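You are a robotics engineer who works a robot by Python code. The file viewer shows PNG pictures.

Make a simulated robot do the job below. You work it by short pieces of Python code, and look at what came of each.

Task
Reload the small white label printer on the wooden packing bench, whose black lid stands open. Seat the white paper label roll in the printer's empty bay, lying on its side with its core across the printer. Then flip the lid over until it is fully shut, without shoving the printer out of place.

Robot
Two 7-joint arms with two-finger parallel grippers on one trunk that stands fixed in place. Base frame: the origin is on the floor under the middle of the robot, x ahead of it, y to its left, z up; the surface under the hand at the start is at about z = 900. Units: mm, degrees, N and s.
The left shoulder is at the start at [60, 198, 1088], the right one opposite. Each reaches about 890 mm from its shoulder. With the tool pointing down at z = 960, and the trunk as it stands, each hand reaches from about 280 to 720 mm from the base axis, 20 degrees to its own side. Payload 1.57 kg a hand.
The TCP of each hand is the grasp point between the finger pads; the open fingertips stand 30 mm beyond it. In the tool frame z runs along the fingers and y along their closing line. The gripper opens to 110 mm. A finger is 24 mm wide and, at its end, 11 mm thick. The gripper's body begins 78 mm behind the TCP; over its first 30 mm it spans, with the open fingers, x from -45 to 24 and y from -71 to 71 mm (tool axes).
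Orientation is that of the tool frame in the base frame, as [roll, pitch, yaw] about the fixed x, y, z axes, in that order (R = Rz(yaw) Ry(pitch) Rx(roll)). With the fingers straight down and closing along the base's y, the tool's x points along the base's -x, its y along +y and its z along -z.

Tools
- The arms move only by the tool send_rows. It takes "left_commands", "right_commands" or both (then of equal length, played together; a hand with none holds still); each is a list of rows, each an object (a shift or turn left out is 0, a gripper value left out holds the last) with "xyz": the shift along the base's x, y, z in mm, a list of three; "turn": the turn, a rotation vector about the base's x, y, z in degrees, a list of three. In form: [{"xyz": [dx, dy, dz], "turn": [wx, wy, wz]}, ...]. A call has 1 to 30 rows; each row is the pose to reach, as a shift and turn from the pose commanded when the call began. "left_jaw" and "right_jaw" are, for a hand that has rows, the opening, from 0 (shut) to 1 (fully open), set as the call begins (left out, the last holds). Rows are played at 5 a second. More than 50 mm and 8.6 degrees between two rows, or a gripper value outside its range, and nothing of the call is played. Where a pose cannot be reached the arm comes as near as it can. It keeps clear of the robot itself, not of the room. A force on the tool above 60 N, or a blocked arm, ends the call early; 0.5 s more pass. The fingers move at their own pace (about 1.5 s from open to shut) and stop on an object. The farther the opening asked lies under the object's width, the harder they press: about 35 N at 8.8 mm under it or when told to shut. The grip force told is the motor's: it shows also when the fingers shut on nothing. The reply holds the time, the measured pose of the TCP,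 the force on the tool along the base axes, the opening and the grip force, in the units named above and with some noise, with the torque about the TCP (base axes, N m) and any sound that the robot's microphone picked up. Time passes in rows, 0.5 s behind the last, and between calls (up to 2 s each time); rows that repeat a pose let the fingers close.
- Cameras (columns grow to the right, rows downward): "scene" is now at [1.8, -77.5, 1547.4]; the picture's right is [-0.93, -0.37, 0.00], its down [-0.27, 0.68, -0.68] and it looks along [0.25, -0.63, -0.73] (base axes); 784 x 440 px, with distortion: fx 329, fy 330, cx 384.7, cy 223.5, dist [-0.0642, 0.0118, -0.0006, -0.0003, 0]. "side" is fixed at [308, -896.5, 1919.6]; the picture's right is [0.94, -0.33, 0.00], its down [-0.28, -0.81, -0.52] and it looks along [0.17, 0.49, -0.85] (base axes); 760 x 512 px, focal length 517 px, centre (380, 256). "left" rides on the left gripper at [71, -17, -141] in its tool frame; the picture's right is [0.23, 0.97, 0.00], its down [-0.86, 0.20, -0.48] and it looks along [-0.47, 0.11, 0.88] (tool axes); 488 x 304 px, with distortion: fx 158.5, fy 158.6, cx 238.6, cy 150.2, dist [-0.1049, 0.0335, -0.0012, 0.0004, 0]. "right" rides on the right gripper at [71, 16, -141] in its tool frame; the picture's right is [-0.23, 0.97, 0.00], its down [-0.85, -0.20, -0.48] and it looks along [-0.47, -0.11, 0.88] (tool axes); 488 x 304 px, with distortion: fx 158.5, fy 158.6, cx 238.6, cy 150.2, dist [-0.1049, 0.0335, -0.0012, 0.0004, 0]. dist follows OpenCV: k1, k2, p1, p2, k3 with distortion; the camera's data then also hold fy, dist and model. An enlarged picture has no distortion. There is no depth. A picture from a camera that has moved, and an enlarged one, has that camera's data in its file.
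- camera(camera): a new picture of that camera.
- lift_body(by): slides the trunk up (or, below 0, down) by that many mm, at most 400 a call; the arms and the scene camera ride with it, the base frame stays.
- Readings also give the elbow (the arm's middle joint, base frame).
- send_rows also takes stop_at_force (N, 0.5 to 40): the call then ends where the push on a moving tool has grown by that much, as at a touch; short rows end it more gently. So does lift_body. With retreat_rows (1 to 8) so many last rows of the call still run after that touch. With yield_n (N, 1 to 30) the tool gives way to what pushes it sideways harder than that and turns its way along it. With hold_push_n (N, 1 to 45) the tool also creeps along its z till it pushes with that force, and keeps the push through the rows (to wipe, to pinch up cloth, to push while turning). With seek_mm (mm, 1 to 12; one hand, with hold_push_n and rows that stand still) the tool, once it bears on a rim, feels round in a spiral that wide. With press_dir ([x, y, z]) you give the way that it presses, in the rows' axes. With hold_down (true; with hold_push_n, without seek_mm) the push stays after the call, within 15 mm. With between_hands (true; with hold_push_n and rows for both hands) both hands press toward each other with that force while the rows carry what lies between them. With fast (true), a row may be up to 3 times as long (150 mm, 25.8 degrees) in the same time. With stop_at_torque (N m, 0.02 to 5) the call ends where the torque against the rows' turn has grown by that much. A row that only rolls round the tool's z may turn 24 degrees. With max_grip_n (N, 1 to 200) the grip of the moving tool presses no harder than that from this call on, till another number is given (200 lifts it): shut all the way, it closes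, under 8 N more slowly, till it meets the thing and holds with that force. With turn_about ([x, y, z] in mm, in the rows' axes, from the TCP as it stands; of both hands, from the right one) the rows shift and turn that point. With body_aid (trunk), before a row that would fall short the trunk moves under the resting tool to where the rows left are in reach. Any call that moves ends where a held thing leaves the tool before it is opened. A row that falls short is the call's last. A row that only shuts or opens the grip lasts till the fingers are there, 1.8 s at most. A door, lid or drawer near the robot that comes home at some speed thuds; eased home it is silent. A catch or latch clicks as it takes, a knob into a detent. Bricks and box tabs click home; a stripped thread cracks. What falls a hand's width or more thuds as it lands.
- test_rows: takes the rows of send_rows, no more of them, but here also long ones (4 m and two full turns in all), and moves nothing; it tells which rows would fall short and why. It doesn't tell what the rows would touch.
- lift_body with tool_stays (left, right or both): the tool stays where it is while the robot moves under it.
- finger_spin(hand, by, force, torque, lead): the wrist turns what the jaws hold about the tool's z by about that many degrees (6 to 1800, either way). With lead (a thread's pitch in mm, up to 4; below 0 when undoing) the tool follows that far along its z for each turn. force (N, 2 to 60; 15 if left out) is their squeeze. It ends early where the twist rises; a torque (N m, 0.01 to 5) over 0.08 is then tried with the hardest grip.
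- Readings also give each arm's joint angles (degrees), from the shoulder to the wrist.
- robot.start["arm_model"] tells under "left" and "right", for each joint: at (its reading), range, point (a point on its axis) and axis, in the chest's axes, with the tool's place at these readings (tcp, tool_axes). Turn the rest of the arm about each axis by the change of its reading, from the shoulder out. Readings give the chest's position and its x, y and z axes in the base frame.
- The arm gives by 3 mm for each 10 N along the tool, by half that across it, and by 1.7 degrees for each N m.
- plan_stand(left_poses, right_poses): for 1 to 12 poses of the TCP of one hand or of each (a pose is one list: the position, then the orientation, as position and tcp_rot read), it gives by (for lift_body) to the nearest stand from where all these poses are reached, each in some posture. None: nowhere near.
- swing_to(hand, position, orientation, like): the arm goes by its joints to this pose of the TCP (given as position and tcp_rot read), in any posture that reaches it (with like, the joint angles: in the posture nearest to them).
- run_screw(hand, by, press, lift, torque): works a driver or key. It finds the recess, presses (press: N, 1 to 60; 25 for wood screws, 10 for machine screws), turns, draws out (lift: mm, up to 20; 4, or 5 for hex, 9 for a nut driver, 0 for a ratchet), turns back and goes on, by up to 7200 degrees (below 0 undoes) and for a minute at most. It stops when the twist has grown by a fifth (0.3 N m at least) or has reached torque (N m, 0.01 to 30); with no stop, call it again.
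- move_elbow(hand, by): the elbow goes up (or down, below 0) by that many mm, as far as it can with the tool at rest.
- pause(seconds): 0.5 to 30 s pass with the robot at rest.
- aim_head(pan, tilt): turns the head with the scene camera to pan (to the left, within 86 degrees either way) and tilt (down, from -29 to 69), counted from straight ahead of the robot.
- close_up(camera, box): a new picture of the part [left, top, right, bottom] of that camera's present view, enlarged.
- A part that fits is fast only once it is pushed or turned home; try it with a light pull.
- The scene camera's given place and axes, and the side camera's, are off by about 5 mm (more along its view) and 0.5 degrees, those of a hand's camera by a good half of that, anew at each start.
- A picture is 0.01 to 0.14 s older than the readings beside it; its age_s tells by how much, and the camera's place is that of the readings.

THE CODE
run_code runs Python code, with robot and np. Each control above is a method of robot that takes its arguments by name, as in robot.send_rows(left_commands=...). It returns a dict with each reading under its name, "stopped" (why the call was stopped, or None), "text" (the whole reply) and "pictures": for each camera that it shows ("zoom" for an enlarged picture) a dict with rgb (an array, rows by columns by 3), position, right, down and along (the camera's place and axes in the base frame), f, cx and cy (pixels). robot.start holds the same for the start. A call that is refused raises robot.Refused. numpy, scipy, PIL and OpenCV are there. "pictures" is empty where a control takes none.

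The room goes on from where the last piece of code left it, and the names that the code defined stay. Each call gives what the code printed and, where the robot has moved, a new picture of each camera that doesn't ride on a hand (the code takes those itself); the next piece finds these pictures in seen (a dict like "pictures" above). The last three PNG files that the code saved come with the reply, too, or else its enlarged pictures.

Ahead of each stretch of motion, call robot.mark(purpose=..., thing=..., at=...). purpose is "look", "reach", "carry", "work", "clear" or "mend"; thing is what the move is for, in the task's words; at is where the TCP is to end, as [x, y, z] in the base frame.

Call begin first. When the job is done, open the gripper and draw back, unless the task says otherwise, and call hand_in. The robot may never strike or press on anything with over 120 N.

Request:
begin()

```text
The code runs in /workdir/runs/start0.
time_s: 0.0
left_position: [548.7, 197.7, 1084.9]
left_tcp_rot: [-180.0, 0.1, 180.0]
left_ft_force: [0.6, 0.1, -0.4]
left_torque: [-0.02, 0.0, 0.01]
left_finger_gap: 109.9
left_grip_force: 0.0
left_joint angles: [-30.3, 26.8, -29.3, 78.6, -7.4, 79.0, 5.0]
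left_elbow: [211.6, 222.6, 1355.3]
right_position: [187.5, -577.8, 1084.9]
right_tcp_rot: [-179.9, -0.1, 180.0]
right_ft_force: [-0.3, -0.5, 1.6]
right_torque: [0.01, -0.04, 0.02]
right_finger_gap: 110.0
right_grip_force: 0.1
right_joint angles: [69.2, -12.7, 3.2, 100.8, -7.6, 73.6, -65.0]
right_elbow: [50.5, -274.5, 1392.3]
trunk travel left (down, up): [-536.0, 54.0]
chest position: [1.0, -1.1, 1088.9]
chest axes: [[1.0, 0.0, -0.0011], [0.0, 1.0, 0.0007], [0.0011, -0.0007, 1.0]]
head pan, tilt: [-68.4, 47.0]
at 0 s; pictures: scene, side
```

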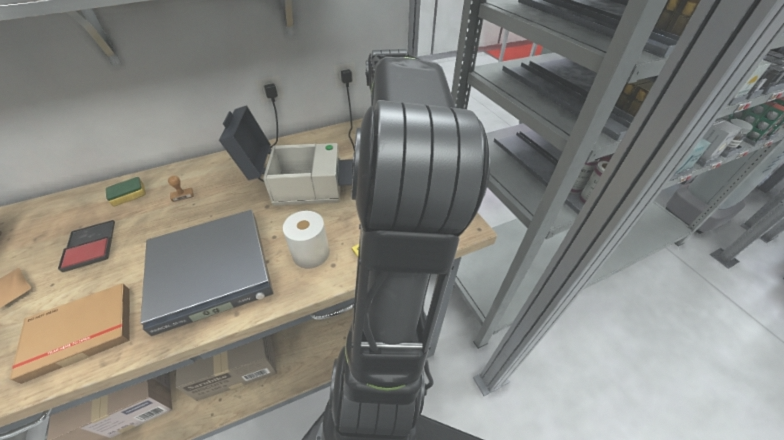

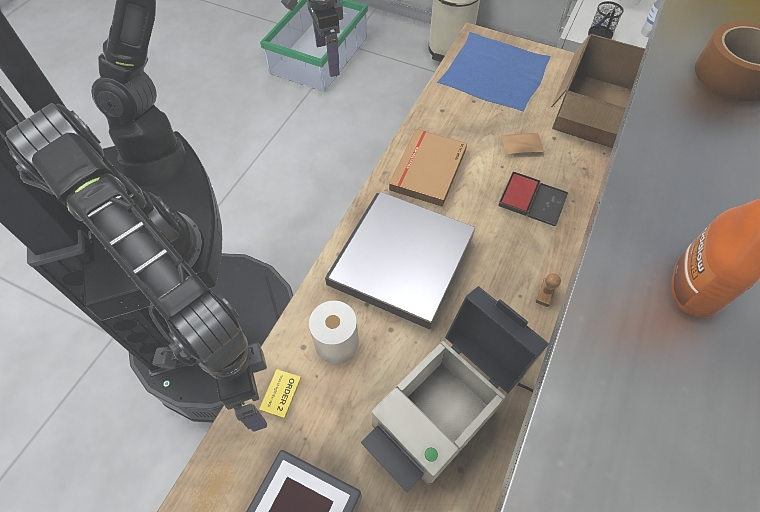

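```python
from PIL import Image
import cv2
print(robot.start.keys())
print(robot.start['arm_model'])
P={}
for k,v in robot.start['pictures'].items():
    print(k,{a:b for a,b in v.items() if a!='rgb'})
def zoom(cam,box,name):
    r=robot.close_up(camera=cam,box=box)
    p=r['pictures']['zoom']; P[name]=p
    Image.fromarray(p['rgb']).save(name+'.png')
    print(name,p['rgb'].shape,{a:b for a,b in p.items() if a!='rgb'})
    return p
zoom('side',[340,270,570,500],'sp')
zoom('scene',[205,95,375,215],'cp')
zoom('side',[280,280,390,380],'sr')
```

```text
dict_keys(['stopped', 'text', 'time_s', 'left_position', 'left_tcp_rot', 'left_ft_force', 'left_torque', 'left_finger_gap', 'left_grip_force', 'left_joint angles', 'left_elbow', 'right_position', 'right_tcp_rot', 'right_ft_force', 'right_torque', 'right_finger_gap', 'right_grip_force', 'right_joint angles', 'right_elbow', 'trunk travel left (down, up)', 'chest position', 'chest axes', 'head pan, tilt', 'pictures', 'arm_model'])
{'left': {'at': [-30.26, 26.77, -29.28, 78.58, -7.43, 79.0, 5.02], 'range': [[-129.0, 129.0], [-84.0, 118.0], [-147.0, 147.0], [2.0, 147.0], [-164.0, 164.0], [-81.0, 81.0], [-172.0, 172.0]], 'point': [[59.0, 144.2, -150.4], [58.9, 199.2, 0.2], [94.7, 207.9, 84.9], [211.6, 224.2, 268.9], [323.6, 219.1, 283.7], [546.4, 199.4, 240.6], [546.5, 199.4, 170.6]], 'axis': [[-0.001, 0.3436, 0.9391], [0.5042, 0.8112, -0.2963], [-0.3881, -0.0936, -0.9169], [0.0625, 0.9899, -0.1275], [-0.9782, 0.0861, 0.1893], [0.0876, 0.9962, -0.0006], [-0.0015, 0.0007, 1.0]], 'slides': [False, False, False, False, False, False, False], 'tcp': [546.8, 199.3, -2.4], 'tool_axes': [[-1.0, 0.0, -0.0015], [0.0, 1.0, -0.0007], [0.0015, -0.0007, -1.0]]}, 'right': {'at': [69.24, -12.73, 3.2, 100.82, -7.63, 73.6, -65.03], 'range': [[-129.0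, 129.0], [-84.0, 118.0], [-147.0, 147.0], [2.0, 147.0], [-164.0, 164.0], [-81.0, 81.0], [-172.0, 172.0]], 'point': [[59.0, -142.8, -150.2], [58.9, -197.6, 0.4], [51.5, -210.6, 91.6], [48.8, -273.7, 300.9], [92.2, -378.1, 305.1], [184.5, -576.3, 241.0], [184.6, -576.3, 171.0]], 'axis': [[0.001, 0.3422, -0.9396], [0.9349, 0.3331, 0.1223], [-0.0791, -0.1402, 0.987], [0.9142, 0.3846, 0.128], [0.4053, -0.8698, -0.2814], [0.9065, 0.4222, 0.0006], [0.001, -0.0007, -1.0]], 'slides': [False, False, False, False, False, False, False], 'tcp': [184.7, -576.4, -2.0], 'tool_axes': [[-1.0, -0.0001, -0.001], [-0.0001, 1.0, -0.0007], [0.001, -0.0007, -1.0]]}}
scene {'position': array([   1.8,  -77.5, 1547.4]), 'right': array([-9.301e-01, -3.673e-01,  7.000e-04]), 'down': array([-0.2691,  0.6802, -0.6818]), 'along': array([ 0.25  , -0.6344, -0.7315]), 'f': 329.0, 'cx': 384.7, 'cy': 223.5, 'fy': 330.0, 'dist': array([-0.0642,  0.0118, -0.0006, -0.0003,  0.    ]), 'model': 'radial', 'age_s': 0.015}
right {'position': array([ 116.7, -561.8, 1224.2]), 'right': array([2.270e-01, 9.739e-01, 8.000e-04]), 'down': array([ 0.8557, -0.1998,  0.4774]), 'along': array([ 0.465 , -0.1076, -0.8787]), 'f': 158.5, 'cx': 238.6, 'cy': 150.2, 'fy': 158.6, 'dist': array([-0.1049,  0.0335, -0.0012,  0.0004,  0.    ]), 'model': 'radial', 'age_s': 0.024}
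left {'position': array([ 479.4,  181.9, 1224.1]), 'right': array([-2.278e-01,  9.736e-01,  6.000e-04]), 'down': array([0.8555, 0.2   , 0.4775]), 'along': array([ 0.4648,  0.1093, -0.8786]), 'f': 158.5, 'cx': 238.6, 'cy': 150.2, 'fy': 158.6, 'dist': array([-0.1049,  0.0335, -0.0012,  0.0004,  0.    ]), 'model': 'radial', 'age_s': 0.043}
side {'position': array([ 308. , -896.5, 1919.6]), 'right': array([ 0.9439, -0.3302,  0.    ]), 'down': array([-0.2816, -0.8051, -0.522 ]), 'along': array([ 0.1723,  0.4927, -0.853 ]), 'f': 517.4, 'cx': 380.0, 'cy': 256.0, 'age_s': 0.094}
sp (512, 760, 3) {'position': array([ 308. , -896.5, 1919.6]), 'right': array([ 0.9439, -0.3302,  0.    ]), 'down': array([-0.2816, -0.8051, -0.522 ]), 'along': array([ 0.1723,  0.4927, -0.853 ]), 'f': 1151.9, 'cx': 213.0, 'cy': -31.2, 'age_s': 0.094}
cp (443, 784, 3) {'position': array([   1.8,  -77.5, 1547.4]), 'right': array([-9.301e-01, -3.673e-01,  7.000e-04]), 'down': array([-0.2691,  0.6802, -0.6818]), 'along': array([ 0.25  , -0.6344, -0.7315]), 'f': 1184.8, 'cx': 741.9, 'cy': 473.7, 'age_s': 0.015}
sr (512, 760, 3) {'position': array([ 308. , -896.5, 1919.6]), 'right': array([ 0.9439, -0.3302,  0.    ]), 'down': array([-0.2816, -0.8051, -0.522 ]), 'along': array([ 0.1723,  0.4927, -0.853 ]), 'f': 2649.3, 'cx': 610.4, 'cy': -122.9, 'age_s': 0.094}
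at 0 s; pictures: sp.png, cp.png, sr.png
```

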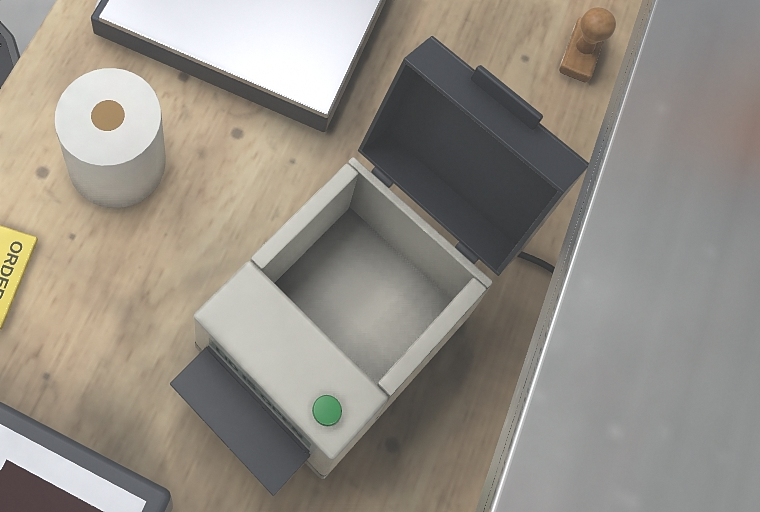

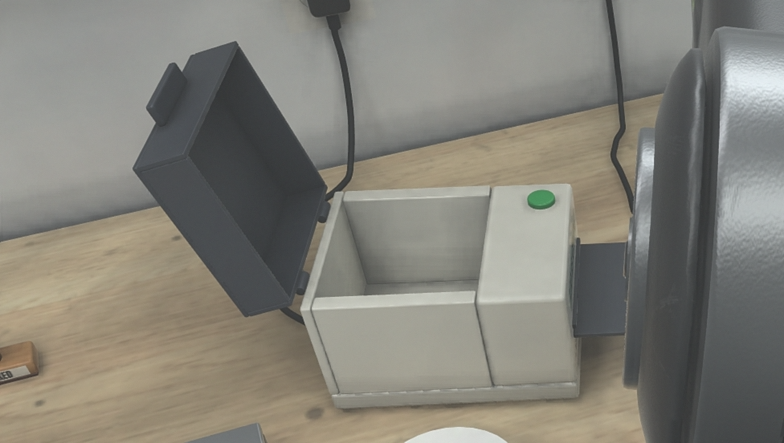

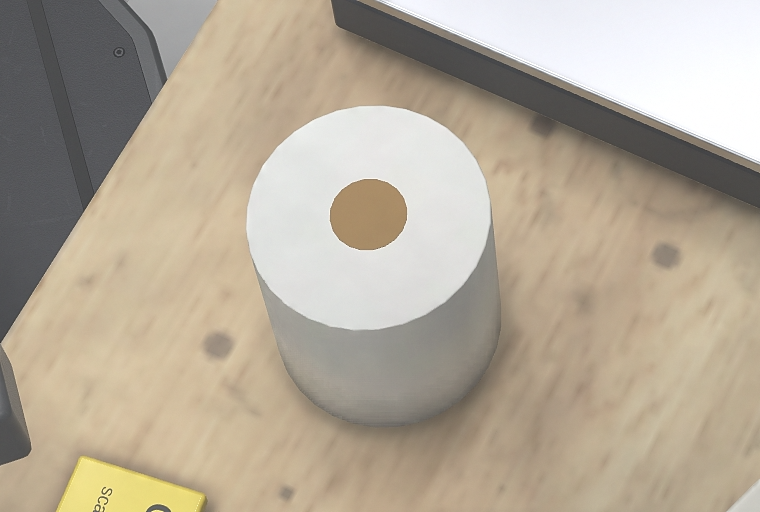

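```python
zoom('scene',[260,190,350,280],'cr')
r=robot.camera(camera='right');p=r['pictures']['right'];P['r0']=p
Image.fromarray(p['rgb']).resize((1464,912),Image.LANCZOS).save('r0.png')
zoom('right',[150,20,330,170],'rz')
```

```text
cr (443, 784, 3) {'position': array([   1.8,  -77.5, 1547.4]), 'right': array([-9.301e-01, -3.673e-01,  7.000e-04]), 'down': array([-0.2691,  0.6802, -0.6818]), 'along': array([ 0.25  , -0.6344, -0.7315]), 'f': 1607.4, 'cx': 784.8, 'cy': 164.7, 'age_s': 0.015}
rz (308, 488, 3) {'position': array([ 116.7, -561.8, 1224.2]), 'right': array([2.270e-01, 9.739e-01, 8.000e-04]), 'down': array([ 0.8557, -0.1998,  0.4774]), 'along': array([ 0.465 , -0.1076, -0.8787]), 'f': 303.6, 'cx': 241.2, 'cy': 268.8, 'age_s': 0.024}
at 0 s; pictures: cr.png, r0.png, rz.png
```

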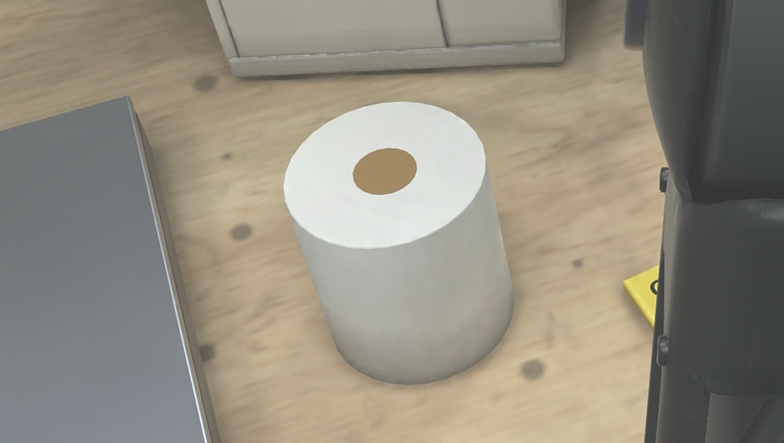

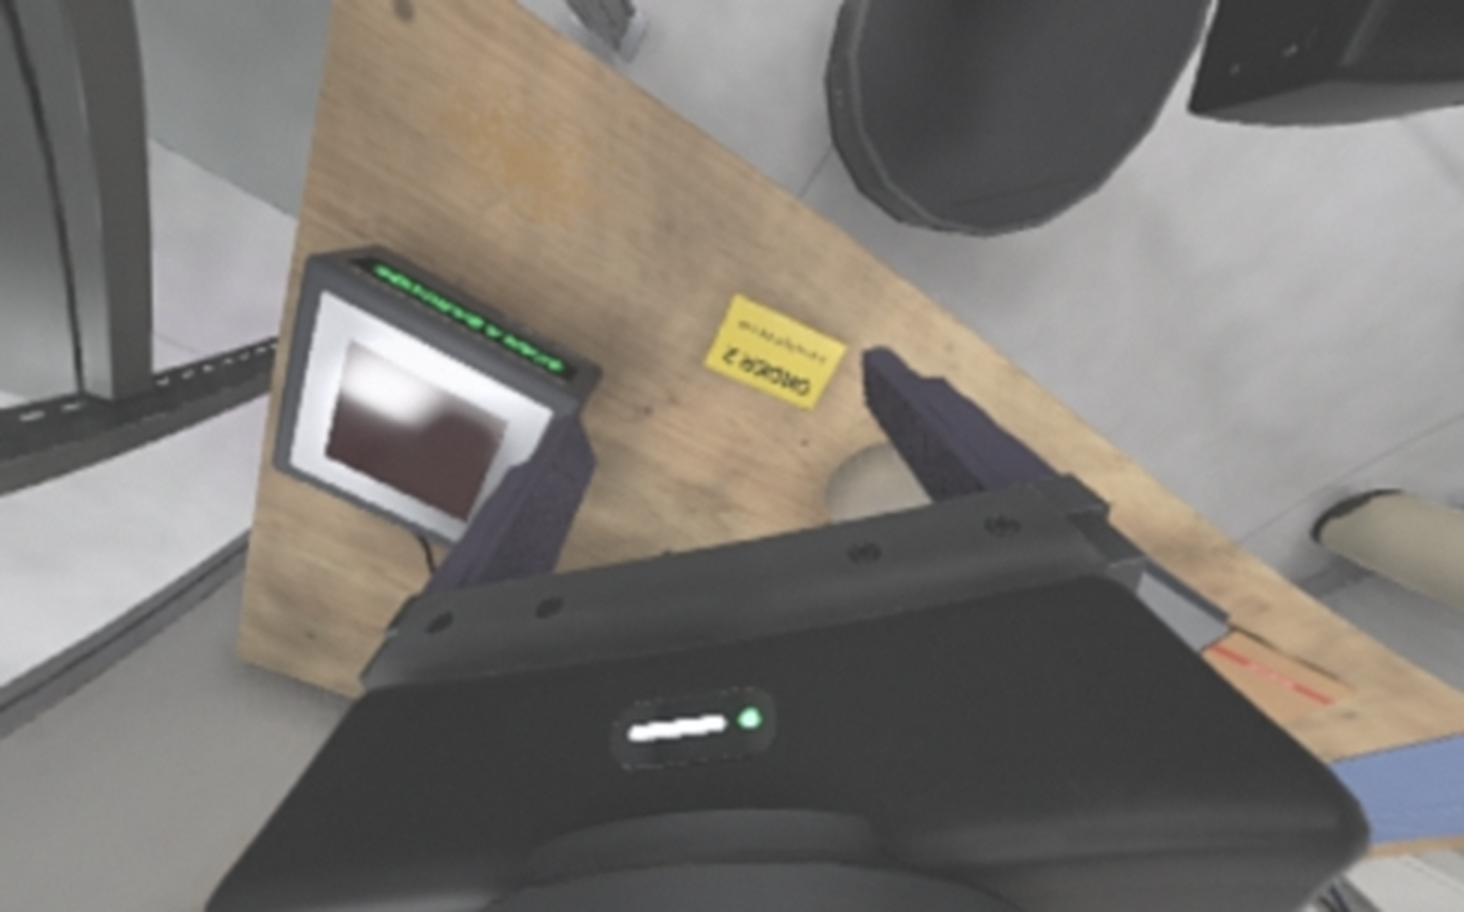

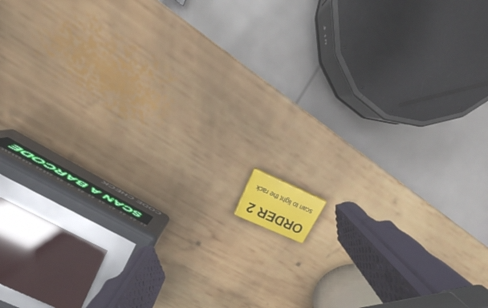

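```python
np.set_printoptions(precision=1,suppress=True)
def ray(p,u,v):
    if 'dist' in p:
        K=np.array([[p['f'],0,p['cx']],[0,p.get('fy',p['f']),p['cy']],[0,0,1]])
        x,y=cv2.undistortPoints(np.array([[[u,v]]],float),K,np.array(p['dist']))[0,0]
    else:
        x=(u-p['cx'])/p['f'];y=(v-p['cy'])/p['f']
    d=np.array(p['along'])+x*np.array(p['right'])+y*np.array(p['down'])
    return np.array(p['position'],float),d/np.linalg.norm(d)
def tri(*obs):
    A=np.zeros((3,3));b=np.zeros(3);rs=[]
    for n,u,v in obs:
        o,d=ray(P[n],u,v);M=np.eye(3)-np.outer(d,d);A+=M;b+=M@o;rs.append((o,M))
    X=np.linalg.solve(A,b)
    return X,[round(float(np.linalg.norm(M@(X-o))),1) for o,M in rs]
def onz(n,u,v,z):
    o,d=ray(P[n],u,v);return o+d*(z-o[2])/d[2]
def proj(p,X):
    d=np.array(X,float)-p['position'];z=d@p['along'];x=d@p['right']/z;y=d@p['down']/z
    if 'dist' in p:
        k1,k2,p1,p2,k3=p['dist'];r2=x*x+y*y;s=1+k1*r2+k2*r2*r2
        x,y=x*s+2*p1*x*y+p2*(r2+2*x*x),y*s+p1*(r2+2*y*y)+2*p2*x*y
    return np.array([p['cx']+p['f']*x,p['cy']+p.get('fy',p['f'])*y])
pts={'button':((327,410),(541,198)),
'near back top outer':((353,158),(302,305)),
'far back top outer':((490,283),(335,192)),
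'near wall front outer':((251,262),(476,301)),
'far wall front outer':((389,395),(491,186)),
'front near top':((195,317),(571,298)),
'front far top':((331,459),(570,184)),
'lid rim near front':((405,61),(190,155)),
'lid rim far front':((560,190),(237,42)),
'lid top near front':((433,37),(134,167)),
'lid rim near back':((359,150),(291,305)),
'lid rim far back':((499,275),(327,189)),
'hinge near':((382,177),(301,283)),
'hinge far':((467,253),(324,211)),
}
for k,(a,b) in pts.items(): print(k,*tri(('sp',*a),('cp',*b)))
print('roll',*tri(('sr',368.5,214.5),('cr',385,171)))
print('knot',*tri(('sr',666,255),('cr',241,232)))
print('knot',*tri(('sr',218,345),('cr',532,369)))
print('knot',*tri(('sr',286,493),('cr',578,263)))
```

```text
button [ 444.7 -765.2 1007.9] [0.0, 0.0]
near back top outer [ 542.2 -584.8 1006.1] [0.0, 0.0]
far back top outer [ 605.8 -717.7 1003.2] [1.0, 1.0]
near wall front outer [ 430.8 -638.8 1002.4] [0.2, 0.2]
far wall front outer [ 493.7 -770.2 1004.1] [0.2, 0.2]
front near top [ 371.2 -666.8 1002.3] [2.8, 2.8]
front far top [ 435.4 -797.3 1003.5] [0.4, 0.4]
lid rim near front [ 577.5 -568.4 1130.9] [1.3, 1.3]
lid rim far front [ 640.1 -699.6 1133. ] [0.1, 0.1]
lid top near front [ 610.5 -552.5 1123.3] [0.1, 0.1]
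lid rim near back [ 549.  -580.6 1007.4] [0.6, 0.6]
lid rim far back [ 613.1 -715.6 1005.9] [0.6, 0.6]
hinge near [ 559.5 -607.6 1004.4] [0.5, 0.5]
hinge far [ 597.8 -690.3 1004.8] [0.0, 0.0]
roll [ 357.9 -477.8 1003.3] [0.2, 0.2]
knot [ 474.8 -488.5  898.5] [0.6, 0.6]
knot [ 289.  -465.6  899.3] [0.4, 0.4]
knot [ 298.3 -534.5  899.4] [0.6, 0.6]
at 0 s; pictures: none, as the robot has not moved
```

```python
for uv in [(247,218),(491,210),(370,105.5),(366,330)]:
    print(onz('sr',*uv,1003.3))
for uv in [(284,186),(485,160),(400,101.5),(366,248)]:
    q=onz('cr',*uv,1003.3);print(q,np.linalg.norm(q[:2]-[357.9,-477.8]))
zoom('side',[385,335,515,455],'sb')
zoom('scene',[255,135,345,205],'cb')
zoom('side',[190,310,300,440],'sg')
```

```text
[ 314.6 -463.9 1003.3]
[ 402.1 -491.1 1003.3]
[ 371.6 -434.  1003.3]
[ 344.1 -521.6 1003.3]
[ 395.7 -452.8 1003.3] 45.28508147564718
[ 318.2 -501.  1003.3] 45.98981569424113
[ 374.8 -520.  1003.3] 45.44873024580689
[ 341.2 -434.6 1003.3] 46.298810027556634
sb (512, 760, 3) {'position': array([ 308. , -896.5, 1919.6]), 'right': array([ 0.9, -0.3,  0. ]), 'down': array([-0.3, -0.8, -0.5]), 'along': array([ 0.2,  0.5, -0.9]), 'f': 2207.7, 'cx': 81.3, 'cy': -337.1, 'age_s': 0.094}
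cb (443, 784, 3) {'position': array([   1.8,  -77.5, 1547.4]), 'right': array([-0.9, -0.4,  0. ]), 'down': array([-0.3,  0.7, -0.7]), 'along': array([ 0.2, -0.6, -0.7]), 'f': 2057.6, 'cx': 927.2, 'cy': 559.0, 'age_s': 0.015}
sg (512, 760, 3) {'position': array([ 308. , -896.5, 1919.6]), 'right': array([ 0.9, -0.3,  0. ]), 'down': array([-0.3, -0.8, -0.5]), 'along': array([ 0.2,  0.5, -0.9]), 'f': 2037.9, 'cx': 911.7, 'cy': -212.7, 'age_s': 0.094}
at 0 s; pictures: sb.png, cb.png, sg.png
```

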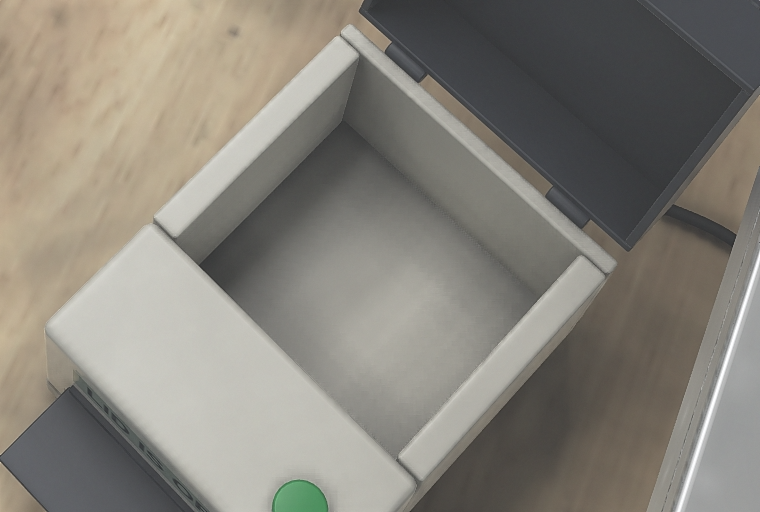

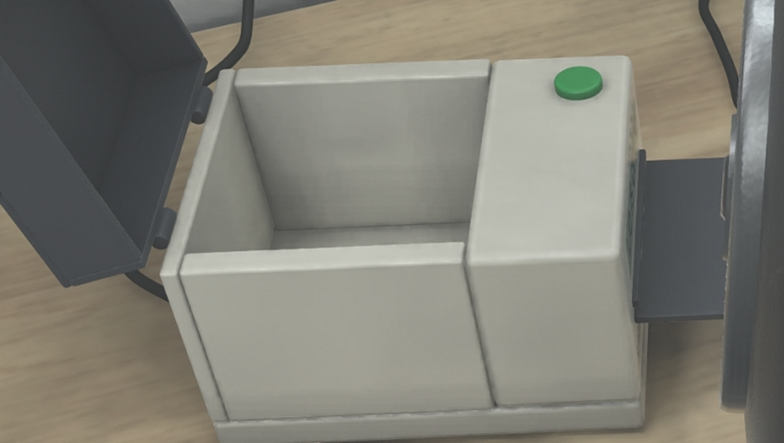

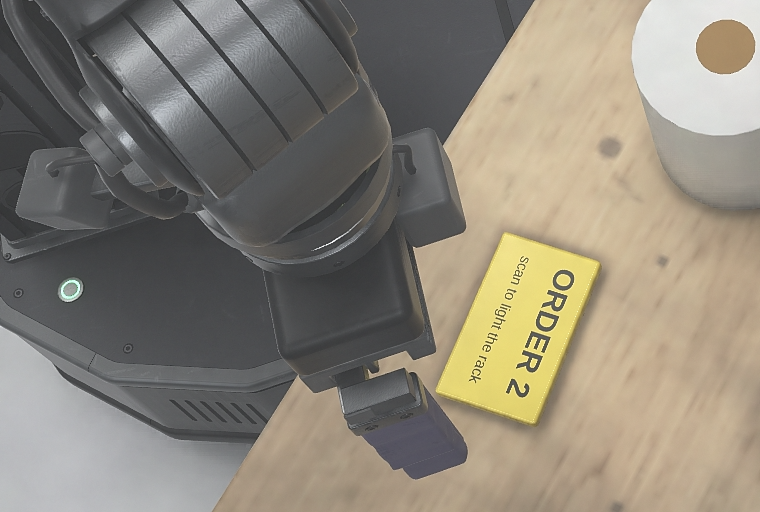

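```python
zt=1003.5
S={'nb':(358,53),'fb':(581,254),'nf':(176,238),'ff':(397,457)}
C={'nb':(184,254),'fb':(236,85),'nf':(464,242),'ff':(489,76)}
Q={}
for k in S:
    Q[k]=tri(('sb',*S[k]),('cb',*C[k]))[0]
    print(k,onz('sb',*S[k],zt),onz('cb',*C[k],zt),tri(('sb',*S[k]),('cb',*C[k])))
cen=sum(Q.values())/4
a=(Q['nb']+Q['fb']-Q['nf']-Q['ff'])/2; w=(Q['nb']+Q['nf']-Q['fb']-Q['ff'])/2
print(cen,np.linalg.norm(a),np.degrees(np.arctan2(a[1],a[0])),np.linalg.norm(w),np.degrees(np.arctan2(w[1],w[0])))
def vert(n,u,v,X):
    o,d=ray(P[n],u,v);t=((X-o)[:2]@d[:2])/(d[:2]@d[:2]);return o+t*d
print('floor',vert('sb',343,122,Q['nb']),vert('cb',274,230,Q['fb']))
zoom('side',[295,0,365,85],'lg')
r=robot.camera(camera='left');p=r['pictures']['left'];P['l0']=p
zoom('right',[120,100,380,240],'rf')
zoom('scene',[0,0,400,230],'cshelf')
```

```text
nb [ 541.4 -597.  1003.5] [ 541.5 -597.1 1003.5] (array([ 541.4, -597. , 1003.6]), [0.0, 0.0])
fb [ 594.6 -709.7 1003.5] [ 592.8 -709.5 1003.5] (array([ 594.1, -710. , 1003. ]), [0.7, 0.7])
nf [ 437.2 -647.5 1003.5] [ 436.5 -647.3 1003.5] (array([ 437. , -647.6, 1003.3]), [0.2, 0.2])
ff [ 489.3 -759.3 1003.5] [ 488.3 -758.7 1003.5] (array([ 489.1, -759.3, 1002.9]), [0.3, 0.3])
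[ 515.4 -678.5 1003.2] 115.99862471619706 25.50616007562568 124.01335750212439 115.0175780692756
floor [ 543.1 -598.4  917.7] [ 594.9 -709.2  919.6]
lg (512, 760, 3) {'position': array([ 308. , -896.5, 1919.6]), 'right': array([ 0.9, -0.3,  0. ]), 'down': array([-0.3, -0.8, -0.5]), 'along': array([ 0.2,  0.5, -0.9]), 'f': 3116.8, 'cx': 681.2, 'cy': 1542.0, 'age_s': 0.094}
rf (308, 488, 3) {'position': array([ 116.7, -561.8, 1224.2]), 'right': array([0.2, 1. , 0. ]), 'down': array([ 0.9, -0.2,  0.5]), 'along': array([ 0.5, -0.1, -0.9]), 'f': 274.3, 'cx': 221.8, 'cy': 115.9, 'age_s': 0.024}
cshelf (443, 784, 3) {'position': array([   1.8,  -77.5, 1547.4]), 'right': array([-0.9, -0.4,  0. ]), 'down': array([-0.3,  0.7, -0.7]), 'along': array([ 0.2, -0.6, -0.7]), 'f': 584.5, 'cx': 749.9, 'cy': 430.3, 'age_s': 0.015}
at 0 s; pictures: lg.png, rf.png, cshelf.png
```

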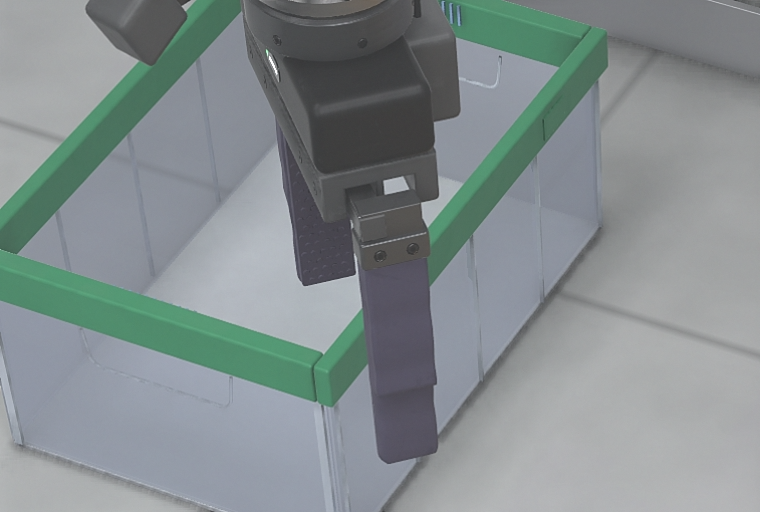

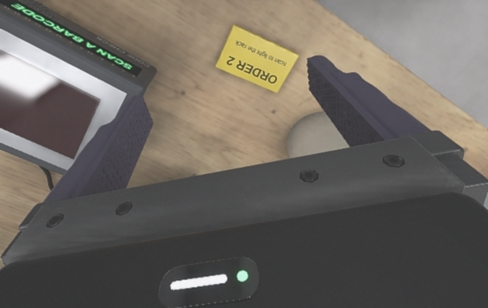

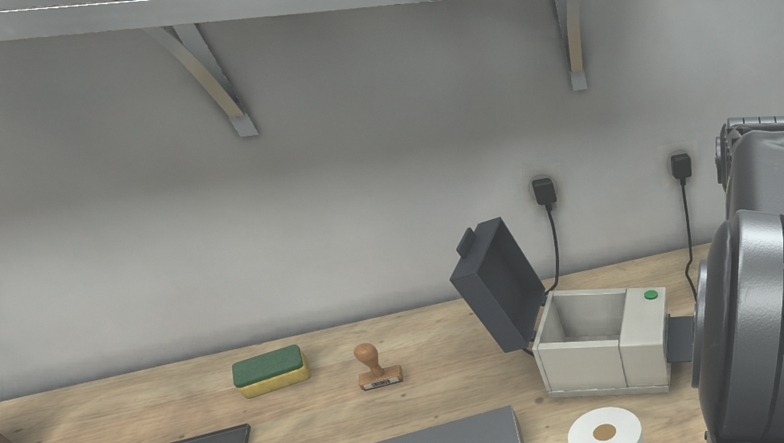

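```python
from scipy.spatial.transform import Rotation as Rot
def RR(rpy): return Rot.from_euler('xyz',rpy,degrees=True).as_matrix()
def big(name,s=3):
    im=Image.fromarray(P[name]['rgb']);im.resize((im.width*s,im.height*s),Image.BICUBIC).save(name+'.png')
zoom('right',[275,105,375,175],'rf');big('rf')
Image.fromarray(P['l0']['rgb']).resize((976,608),Image.BICUBIC).save('l0.png')
zoom('left',[105,105,205,175],'lf');big('lf')
```

```text
rf (308, 488, 3) {'position': array([ 116.7, -561.8, 1224.2]), 'right': array([0.2, 1. , 0. ]), 'down': array([ 0.9, -0.2,  0.5]), 'along': array([ 0.5, -0.1, -0.9]), 'f': 651.6, 'cx': -131.8, 'cy': 198.4, 'age_s': 0.024}
lf (308, 488, 3) {'position': array([ 479.4,  181.9, 1224.1]), 'right': array([-0.2,  1. ,  0. ]), 'down': array([0.9, 0.2, 0.5]), 'along': array([ 0.5,  0.1, -0.9]), 'f': 651.6, 'cx': 607.8, 'cy': 198.4, 'age_s': 0.043}
at 0 s; pictures: rf.png, l0.png, lf.png
```

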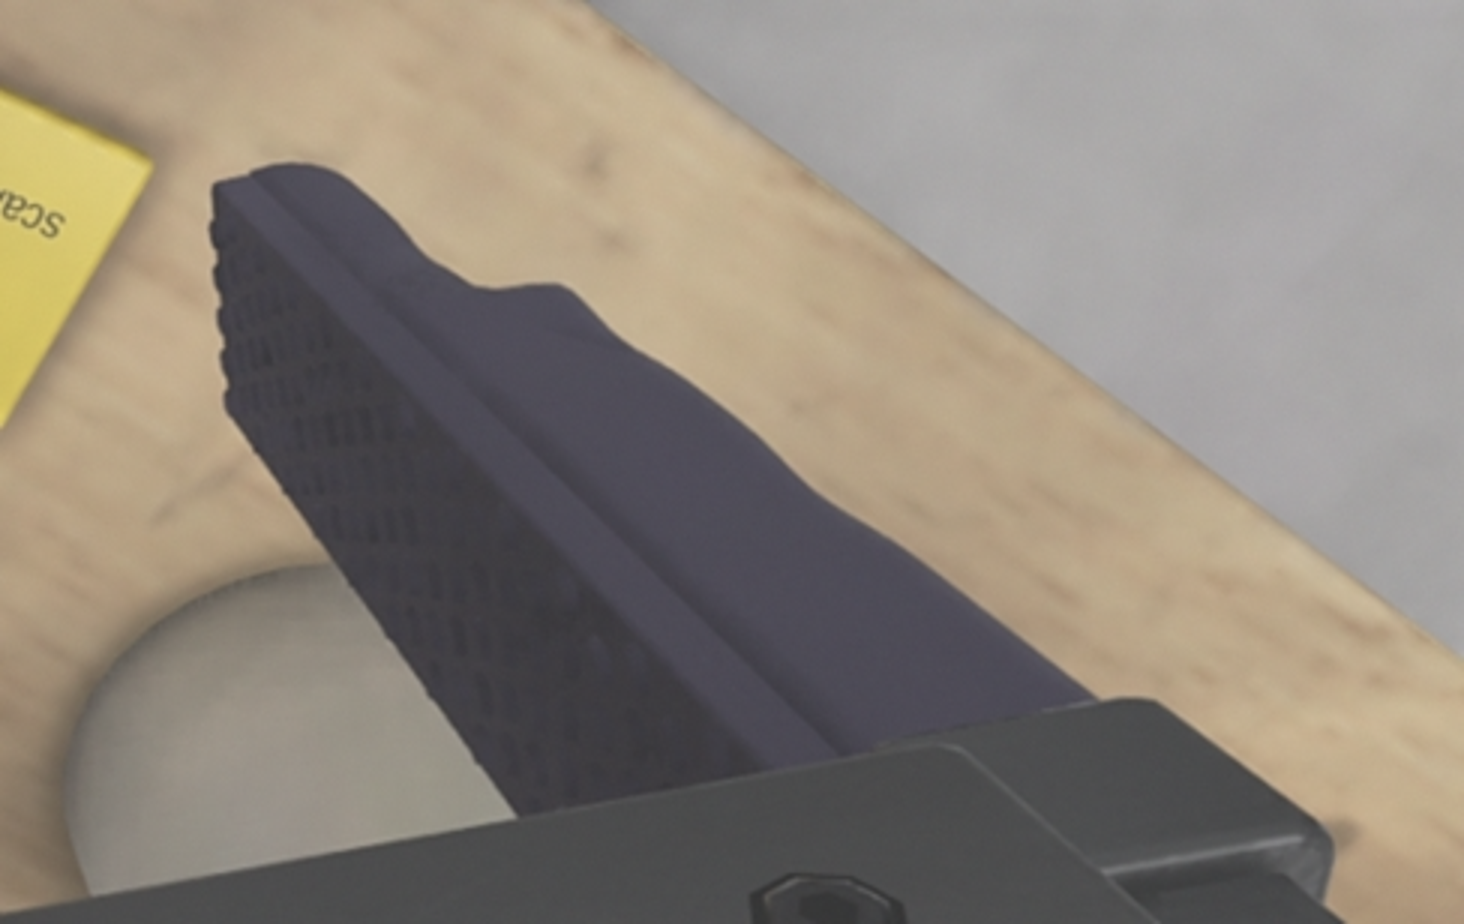

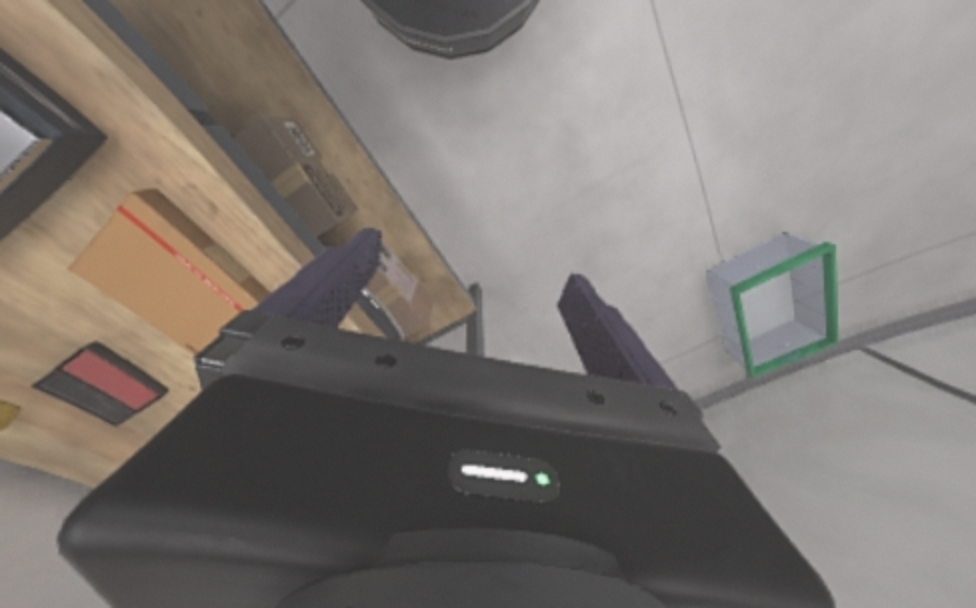

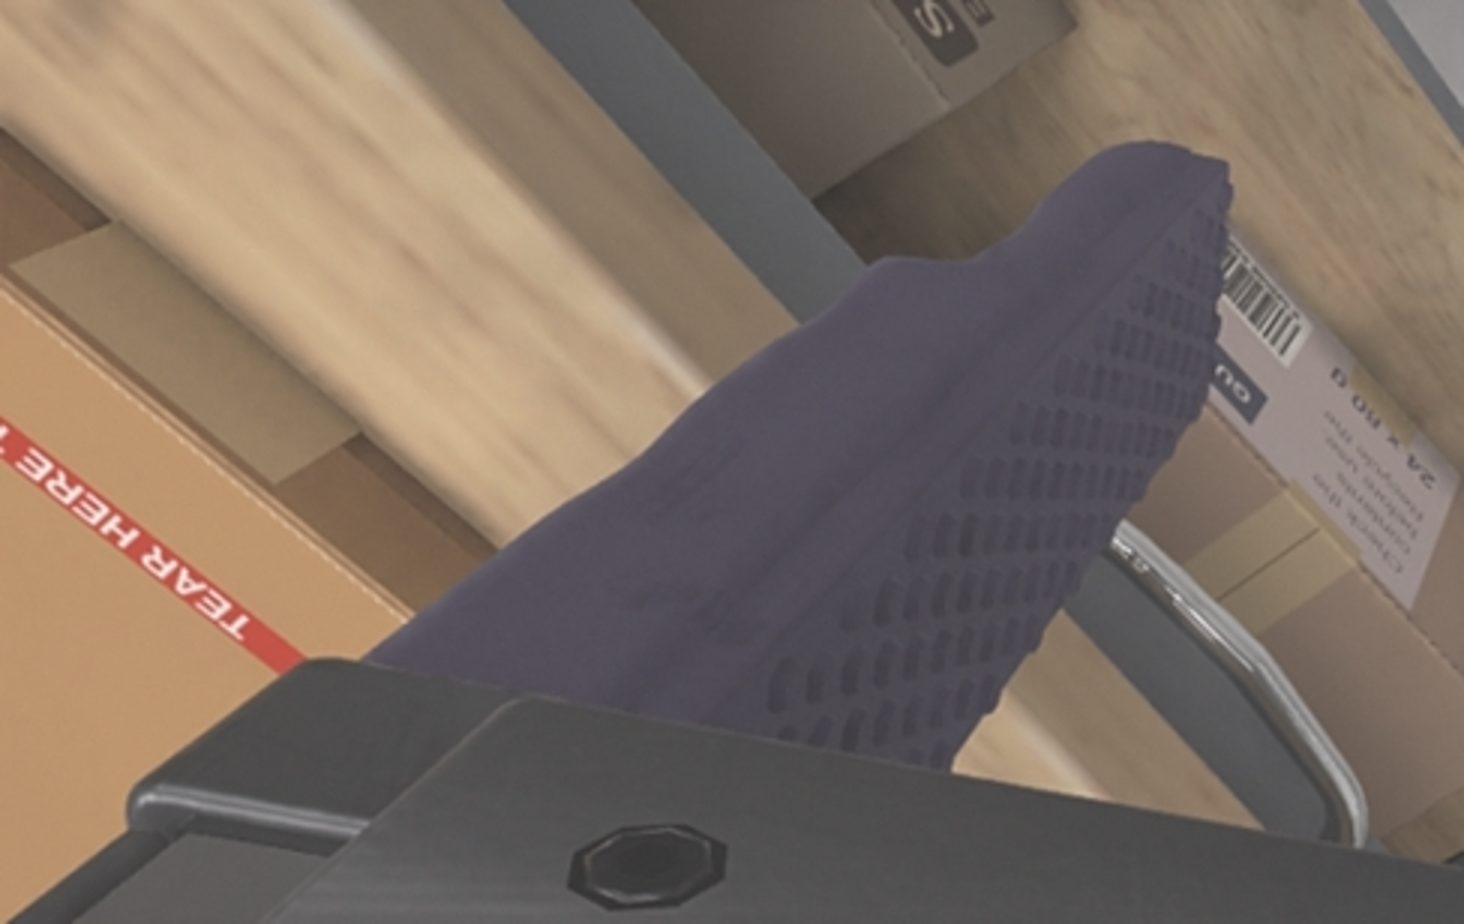

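```python
st=robot.start
T0=np.array(st['right_position']);R0=RR(st['right_tcp_rot'])
def ontool(n,u,v,x=12):
    o,d=ray(P[n],u/3,v/3);o=R0.T@(o-T0);d=R0.T@d;return o+d*(x-o[0])/d[0]
for uv in [(213,185),(250,173),(290,162),(340,175),(420,250),(485,290),(560,285),(620,340),(680,378),(750,428),(815,490),(900,543),(1097,700),(765,768),(500,488)]:
    print(uv,ontool('rf',*uv))
print(ontool('rf',226,405,-12),ontool('rf',518,815,-12))
# surroundings
P['side']=st['pictures']['side'];P['scene']=st['pictures']['scene']
print('scale',tri(('side',432,321),('scene',252,211)),tri(('side',327,277),('scene',270,281)),tri(('side',474,226),('scene',146,240)))
print('bench back',onz('cshelf',0,400,899),onz('cshelf',710,243,899))
print('bench front',onz('side',160,510,899),onz('side',465,25,899))
print('card',onz('side',279,394,899))
print('scanner',tri(('side',281,451),('r0',583/3,405/3)),onz('side',361,490,940),onz('r0',310/3,258/3,940),onz('r0',275/3,465/3,940))
print('stamp',tri(('side',552,281),('scene',174,181)))
print('tab',tri(('sp',478,66),('cp',148,108)),tri(('sp',542,117),('cp',174,63)))
```

```text
(213, 185) [12.  55.2 22.1]
(250, 173) [12.  58.6 23. ]
(290, 162) [12.  62.1 23.5]
(340, 175) [12.  64.4 17.9]
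(420, 250) [12.  64.1 -0.8]
(485, 290) [ 12.   65.1 -10.1]
(560, 285) [ 12.   69.4 -11.9]
(620, 340) [ 12.   69.  -21.9]
(680, 378) [ 12.   69.5 -28.6]
(750, 428) [ 12.   69.8 -36.3]
(815, 490) [ 12.   69.2 -44.3]
(900, 543) [ 12.   69.9 -50.9]
(1097, 700) [ 12.   69.7 -66. ]
(765, 768) [ 12.   55.4 -66.4]
(500, 488) [ 12.   55.3 -37.4]
[-12.   56.4  29.2] [-12.   56.3 -37. ]
scale (array([ 553.2, -515.9,  941. ]), [1.9, 1.9]) (array([ 377.6, -348.5,  947.1]), [2.1, 2.1]) (array([ 732.9, -330.5,  947. ]), [0.9, 0.9])
bench back [1357.3 -262.1  899. ] [  507. -1123.   899.]
bench front [ -29.9 -677.6  899. ] [1053.9  417.1  899. ]
card [ 218.4 -544.3  899. ]
scanner (array([ 205.2, -665.3,  962.8]), [1.8, 1.8]) [ 317.2 -769.9  940. ] [  86.3 -801.6  940. ] [ 204.6 -920.   940. ]
stamp (array([ 824.8, -520.2,  958.6]), [0.3, 0.3])
tab (array([ 626. , -593.3, 1140.1]), [0.2, 0.2]) (array([ 650.7, -647.4, 1140.7]), [0.8, 0.8])
at 0 s; pictures: none, as the robot has not moved
```

```python
from scipy.spatial.transform import Slerp
ang=np.radians(25.3)
A=np.array([np.cos(ang),np.sin(ang),0]);W=np.array([-np.sin(ang),np.cos(ang),0]);Z=np.array([0,0,1.])
BAY=np.array([515.4,-678.5,1003.3]);ROLL=np.array([357.9,-477.8,951.])
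def frame(z,x):
    z=z/np.linalg.norm(z);x=x-z*(x@z);x/=np.linalg.norm(x);return np.c_[x,np.cross(z,x),z]
def pick(hd,t,s,off=12,d=7):
    h=np.array([np.cos(np.radians(hd)),np.sin(np.radians(hd)),0]);t=np.radians(t)
    z=np.cos(t)*h-np.sin(t)*Z
    return ROLL+off*Z-(30-d)*z,frame(z,s*Z)
def place(t,s,zc,off=12,d=7):
    t=np.radians(t);z=-np.cos(t)*Z-np.sin(t)*W
    return np.array([*BAY[:2],zc])+off*W-(30-d)*z,frame(z,s*W)
def rows(poses,T,R):
    return [{'xyz':[float(v) for v in p-T],'turn':[float(v) for v in Rot.from_matrix(r@R.T).as_rotvec(degrees=True)]} for p,r in poses]
def mid(a,b,f):
    return a[0]+(b[0]-a[0])*f,Slerp([0,1],Rot.from_matrix([a[1],b[1]]))(f).as_matrix()
for s in (-1,1):
  for hd in (-15,5,25):
    for t in (15,20):
        g=pick(hd,t,s);pre=(g[0]-70*g[1][:,2],g[1]);up=(g[0]+100*Z,g[1]);ov=place(t,s,1090);pl=place(t,s,980)
        seq=[mid((T0,R0),pre,.5),pre,g,up,mid(up,ov,.5),ov,pl]
        r=robot.test_rows(right_commands=rows(seq,T0,R0))
        print(s,hd,t,r['text'])
```

```text
-1 -15 15 right hand would fall short: row 2, 3, 4, 6 (row 2: joint 4 at its end (1 is at the shoulder); short by 48.0 mm and 20.0 degrees; another posture of the arm reaches the last pose; with body_aid the robot looks for a place from which the rows are in reach)
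-1 -15 20 right hand would fall short: row 2, 3, 4 (row 2: joint 4 at its end (1 is at the shoulder); short by 42.0 mm and 17.0 degrees; another posture of the arm reaches the last pose; with body_aid the robot looks for a place from which the rows are in reach)
-1 5 15 right hand would fall short: row 6 (row 6: joint 6 at its end (1 is at the shoulder); short by 39.0 mm and 21.0 degrees; another posture of the arm reaches the last pose; with body_aid the robot looks for a place from which the rows are in reach)
-1 5 20 every row is in reach
-1 25 15 right hand would fall short: row 6, 7 (row 6: joint 3, 6 at its end (1 is at the shoulder); short by 110.0 mm and 57.0 degrees; another posture of the arm reaches the last pose; with body_aid the robot looks for a place from which the rows are in reach)
-1 25 20 every row is in reach
1 -15 15 right hand would fall short: row 1, 2, 3, 4, 5, 6 (row 1: joint 4 at its end (1 is at the shoulder); short by 17.0 mm and 15.0 degrees; another posture of the arm reaches the last pose; with body_aid the robot looks for a place from which the rows are in reach)
1 -15 20 right hand would fall short: row 1, 2, 3, 4, 5 (row 1: joint 4 at its end (1 is at the shoulder); short by 12.0 mm and 11.0 degrees; another posture of the arm reaches the last pose; with body_aid the robot looks for a place from which the rows are in reach)
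1 5 15 right hand would fall short: row 1, 2, 3, 4, 5, 6, 7 (row 1: joint 6 at its end (1 is at the shoulder); short by 63.0 mm and 72.0 degrees; another posture of the arm reaches the last pose; with body_aid the robot looks for a place from which the rows are in reach)
1 5 20 right hand would fall short: row 1, 2, 3, 4, 5 (row 1: joint 6 at its end (1 is at the shoulder); short by 61.0 mm and 72.0 degrees; another posture of the arm reaches the last pose; with body_aid the robot looks for a place from which the rows are in reach)
1 25 15 right hand would fall short: row 1, 2, 3, 4, 5, 6 (row 1: joint 6 at its end (1 is at the shoulder); short by 61.0 mm and 67.0 degrees; another posture of the arm reaches the last pose; with body_aid the robot looks for a place from which the rows are in reach)
1 25 20 right hand would fall short: row 1, 2, 3, 4, 5 (row 1: joint 6 at its end (1 is at the shoulder); short by 58.0 mm and 66.0 degrees; another posture of the arm reaches the last pose; with body_aid the robot looks for a place from which the rows are in reach)
at 0 s; pictures: scene, side
```

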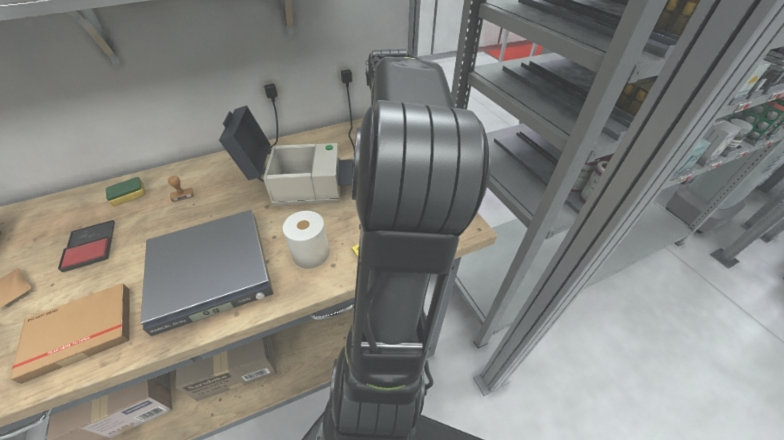

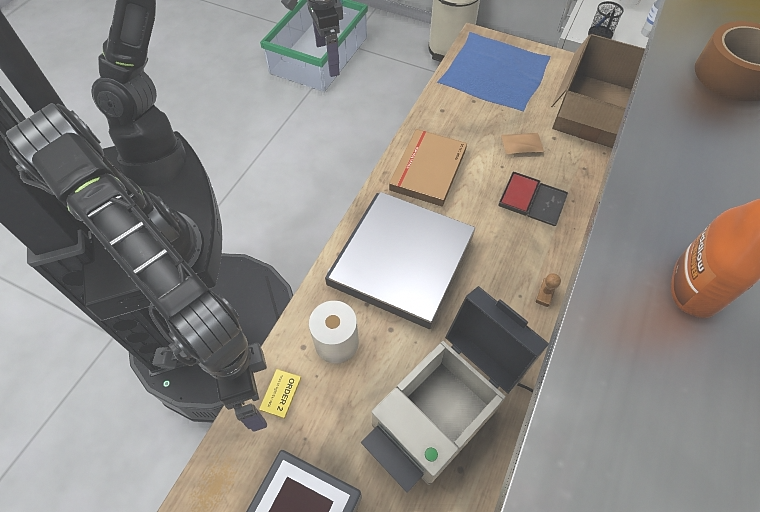

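```python
from scipy.optimize import least_squares
M=st['arm_model']['right'];CH=np.array(st['chest position'])
def fk(q):
    R=np.eye(3);t=np.zeros(3);pts=[]
    for i in range(7):
        p=np.array(M['point'][i]);ax=np.array(M['axis'][i]);pts.append(R@p+t+CH)
        r=Rot.from_rotvec(ax/np.linalg.norm(ax)*np.radians(q[i]-M['at'][i])).as_matrix()
        t=R@(p-r@p)+t;R=R@r
    return R@np.array(M['tcp'])+t+CH,R@np.array(M['tool_axes']).T,pts
lo,hi=np.array(M['range']).T
def ik(pose,q0):
    def f(q):
        p,R,_=fk(q);return np.r_[p-pose[0],3*Rot.from_matrix(R@pose[1].T).as_rotvec(degrees=True),0.03*(q-q0)]
    r=least_squares(f,np.clip(q0,lo+.1,hi-.1),bounds=(lo,hi));return r.x,np.linalg.norm(r.fun[:6])
def follow(seq,q,start):
    prev=start
    for s_ in seq:
        for f in (.25,.5,.75,1): q,e=ik(mid(prev,s_,f),q)
        prev=s_;pts=fk(q)[2];print(s_[0],'q',q,'err',round(e,1),'elbow',pts[3],'wrist',pts[5])
    return q
for hd,t in ((10,20),(20,18)):
    s=-1;g=pick(hd,t,s);pre=(g[0]-70*g[1][:,2],g[1]);up=(g[0]+100*Z,g[1]);ov=place(t,s,1070);pl=place(t,s,980)
    follow([mid((T0,R0),pre,.5),pre,g,up,mid(up,ov,.5),ov,pl],np.array(M['at']),(T0,R0));print()
print('posts',onz('scene',487,385,0),onz('scene',482,345,0),onz('r0',610/3,50/3,0))
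print('bench corner',onz('scene',496,236,899),onz('r0',240/3,660/3,899))
# shelf edge as a line from two planes
def plane(n,a,b):
    o,d1=ray(P[n],*a);_,d2=ray(P[n],*b);nn=np.cross(d1,d2);return nn,nn@o
n1,c1=plane('side',(505,512),(657,20))
for uv in [(0,40),(430,2)]:
    o,d=ray(P['cshelf'],*uv);print('shelf',o+d*(c1-n1@o)/(n1@d))
zoom('side',[480,285,545,340],'st');zoom('scene',[212,102,255,142],'ct')
```

```text
[ 229.7 -535.4 1039.9] q [  62.6  -17.   -17.1  119.8   31.1   59.7 -102.6] err 0.0 elbow [  23.8 -259.9 1391.2] wrist [  91.5 -552.8 1239. ]
[ 271.8 -493.   994.8] q [  62.3    2.7  -30.5  130.8   71.3   79.4 -153.7] err 0.0 elbow [  64.6 -349.5 1360.3] wrist [  47.  -532.6 1078. ]
[ 336.6 -481.6  970.9] q [  56.6    6.7  -24.9  132.    81.2   71.6 -156.6] err 0.0 elbow [  84.7 -363.8 1350.7] wrist [ 111.7 -521.2 1054. ]
[ 336.6 -481.6 1070.9] q [  55.7  -11.6  -21.7  131.    71.4   68.  -136.2] err 0.0 elbow [  32.2 -288.9 1384.8] wrist [ 111.7 -521.2 1154. ]
[ 421.8 -571.  1081.2] q [  44.5    6.9  -10.9   85.    25.    67.3 -134. ] err 0.0 elbow [ 106.2 -354.1 1353.7] wrist [ 297.6 -622.4 1283.7]
[ 506.9 -660.5 1091.6] q [  27.3   28.5  -13.4   51.9  -18.3   69.8 -152.5] err 0.0 elbow [ 213.8 -369.2 1297.7] wrist [ 471.4 -585.4 1319.9]
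[ 506.9 -660.5 1001.6] q [  28.6   29.8  -14.2   64.8  -19.    55.7 -149.4] err 0.0 elbow [ 216.2 -374.1 1291.7] wrist [ 471.4 -585.4 1230. ]

[ 231.1 -542.9 1038.3] q [  65.1  -11.9  -16.3  114.8   32.8   65.6 -107.6] err 0.0 elbow [  37.8 -282.9 1387. ] wrist [  92.6 -578.5 1234.8]
[ 274.8 -508.1  991.7] q [ 112.1   11.2   23.4  119.1   60.9   81.  -149.6] err 0.1 elbow [  38.3 -385.2 1336.2] wrist [  57.7 -587.  1066.9]
[ 337.3 -485.3  970.1] q [ 106.1   13.6   27.8  122.5   66.6   70.6 -151.3] err 0.0 elbow [  47.1 -396.3 1328. ] wrist [ 120.2 -564.3 1045.2]
[ 337.3 -485.3 1070.1] q [  94.4   -3.1   14.6  122.2   68.6   81.  -138.6] err 0.1 elbow [  67.2 -322.2 1373.7] wrist [ 120.2 -564.2 1145.3]
[ 422.3 -573.3 1081. ] q [  74.    12.8   23.7   77.2   16.7   73.8 -131.5] err 0.0 elbow [ 101.1 -385.9 1333.1] wrist [ 309.5 -646.1 1283.5]
[ 507.2 -661.2 1091.9] q [  43.4   31.2   16.8   47.   -35.5   76.8 -147.5] err 0.0 elbow [ 204.3 -397.8 1278.2] wrist [ 475.1 -593.3 1323. ]
[ 507.2 -661.2 1001.9] q [  46.9   31.6   15.5   61.1  -36.2   62.8 -142.7] err 0.0 elbow [ 197.2 -407.1 1273.4] wrist [ 475.1 -593.3 1233. ]

posts [-258.6 -670.     0. ] [-202. -847.    0.] [-218.  -711.5    0. ]
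bench corner [ -64.5 -705.6  899. ] [  431.9 -1196.6   899. ]
shelf [ 894.4 -417.  1395. ]
shelf [ 628.6 -688.2 1395.2]
st (512, 760, 3) {'position': array([ 308. , -896.5, 1919.6]), 'right': array([ 0.9, -0.3,  0. ]), 'down': array([-0.3, -0.8, -0.5]), 'along': array([ 0.2,  0.5, -0.9]), 'f': 4816.9, 'cx': -853.5, 'cy': -270.0, 'age_s': 0.094}
ct (443, 784, 3) {'position': array([   1.8,  -77.5, 1547.4]), 'right': array([-0.9, -0.4,  0. ]), 'down': array([-0.3,  0.7, -0.7]), 'along': array([ 0.2, -0.6, -0.7]), 'f': 3490.3, 'cx': 2028.0, 'cy': 1316.6, 'age_s': 0.015}
at 0 s; pictures: st.png, ct.png
```

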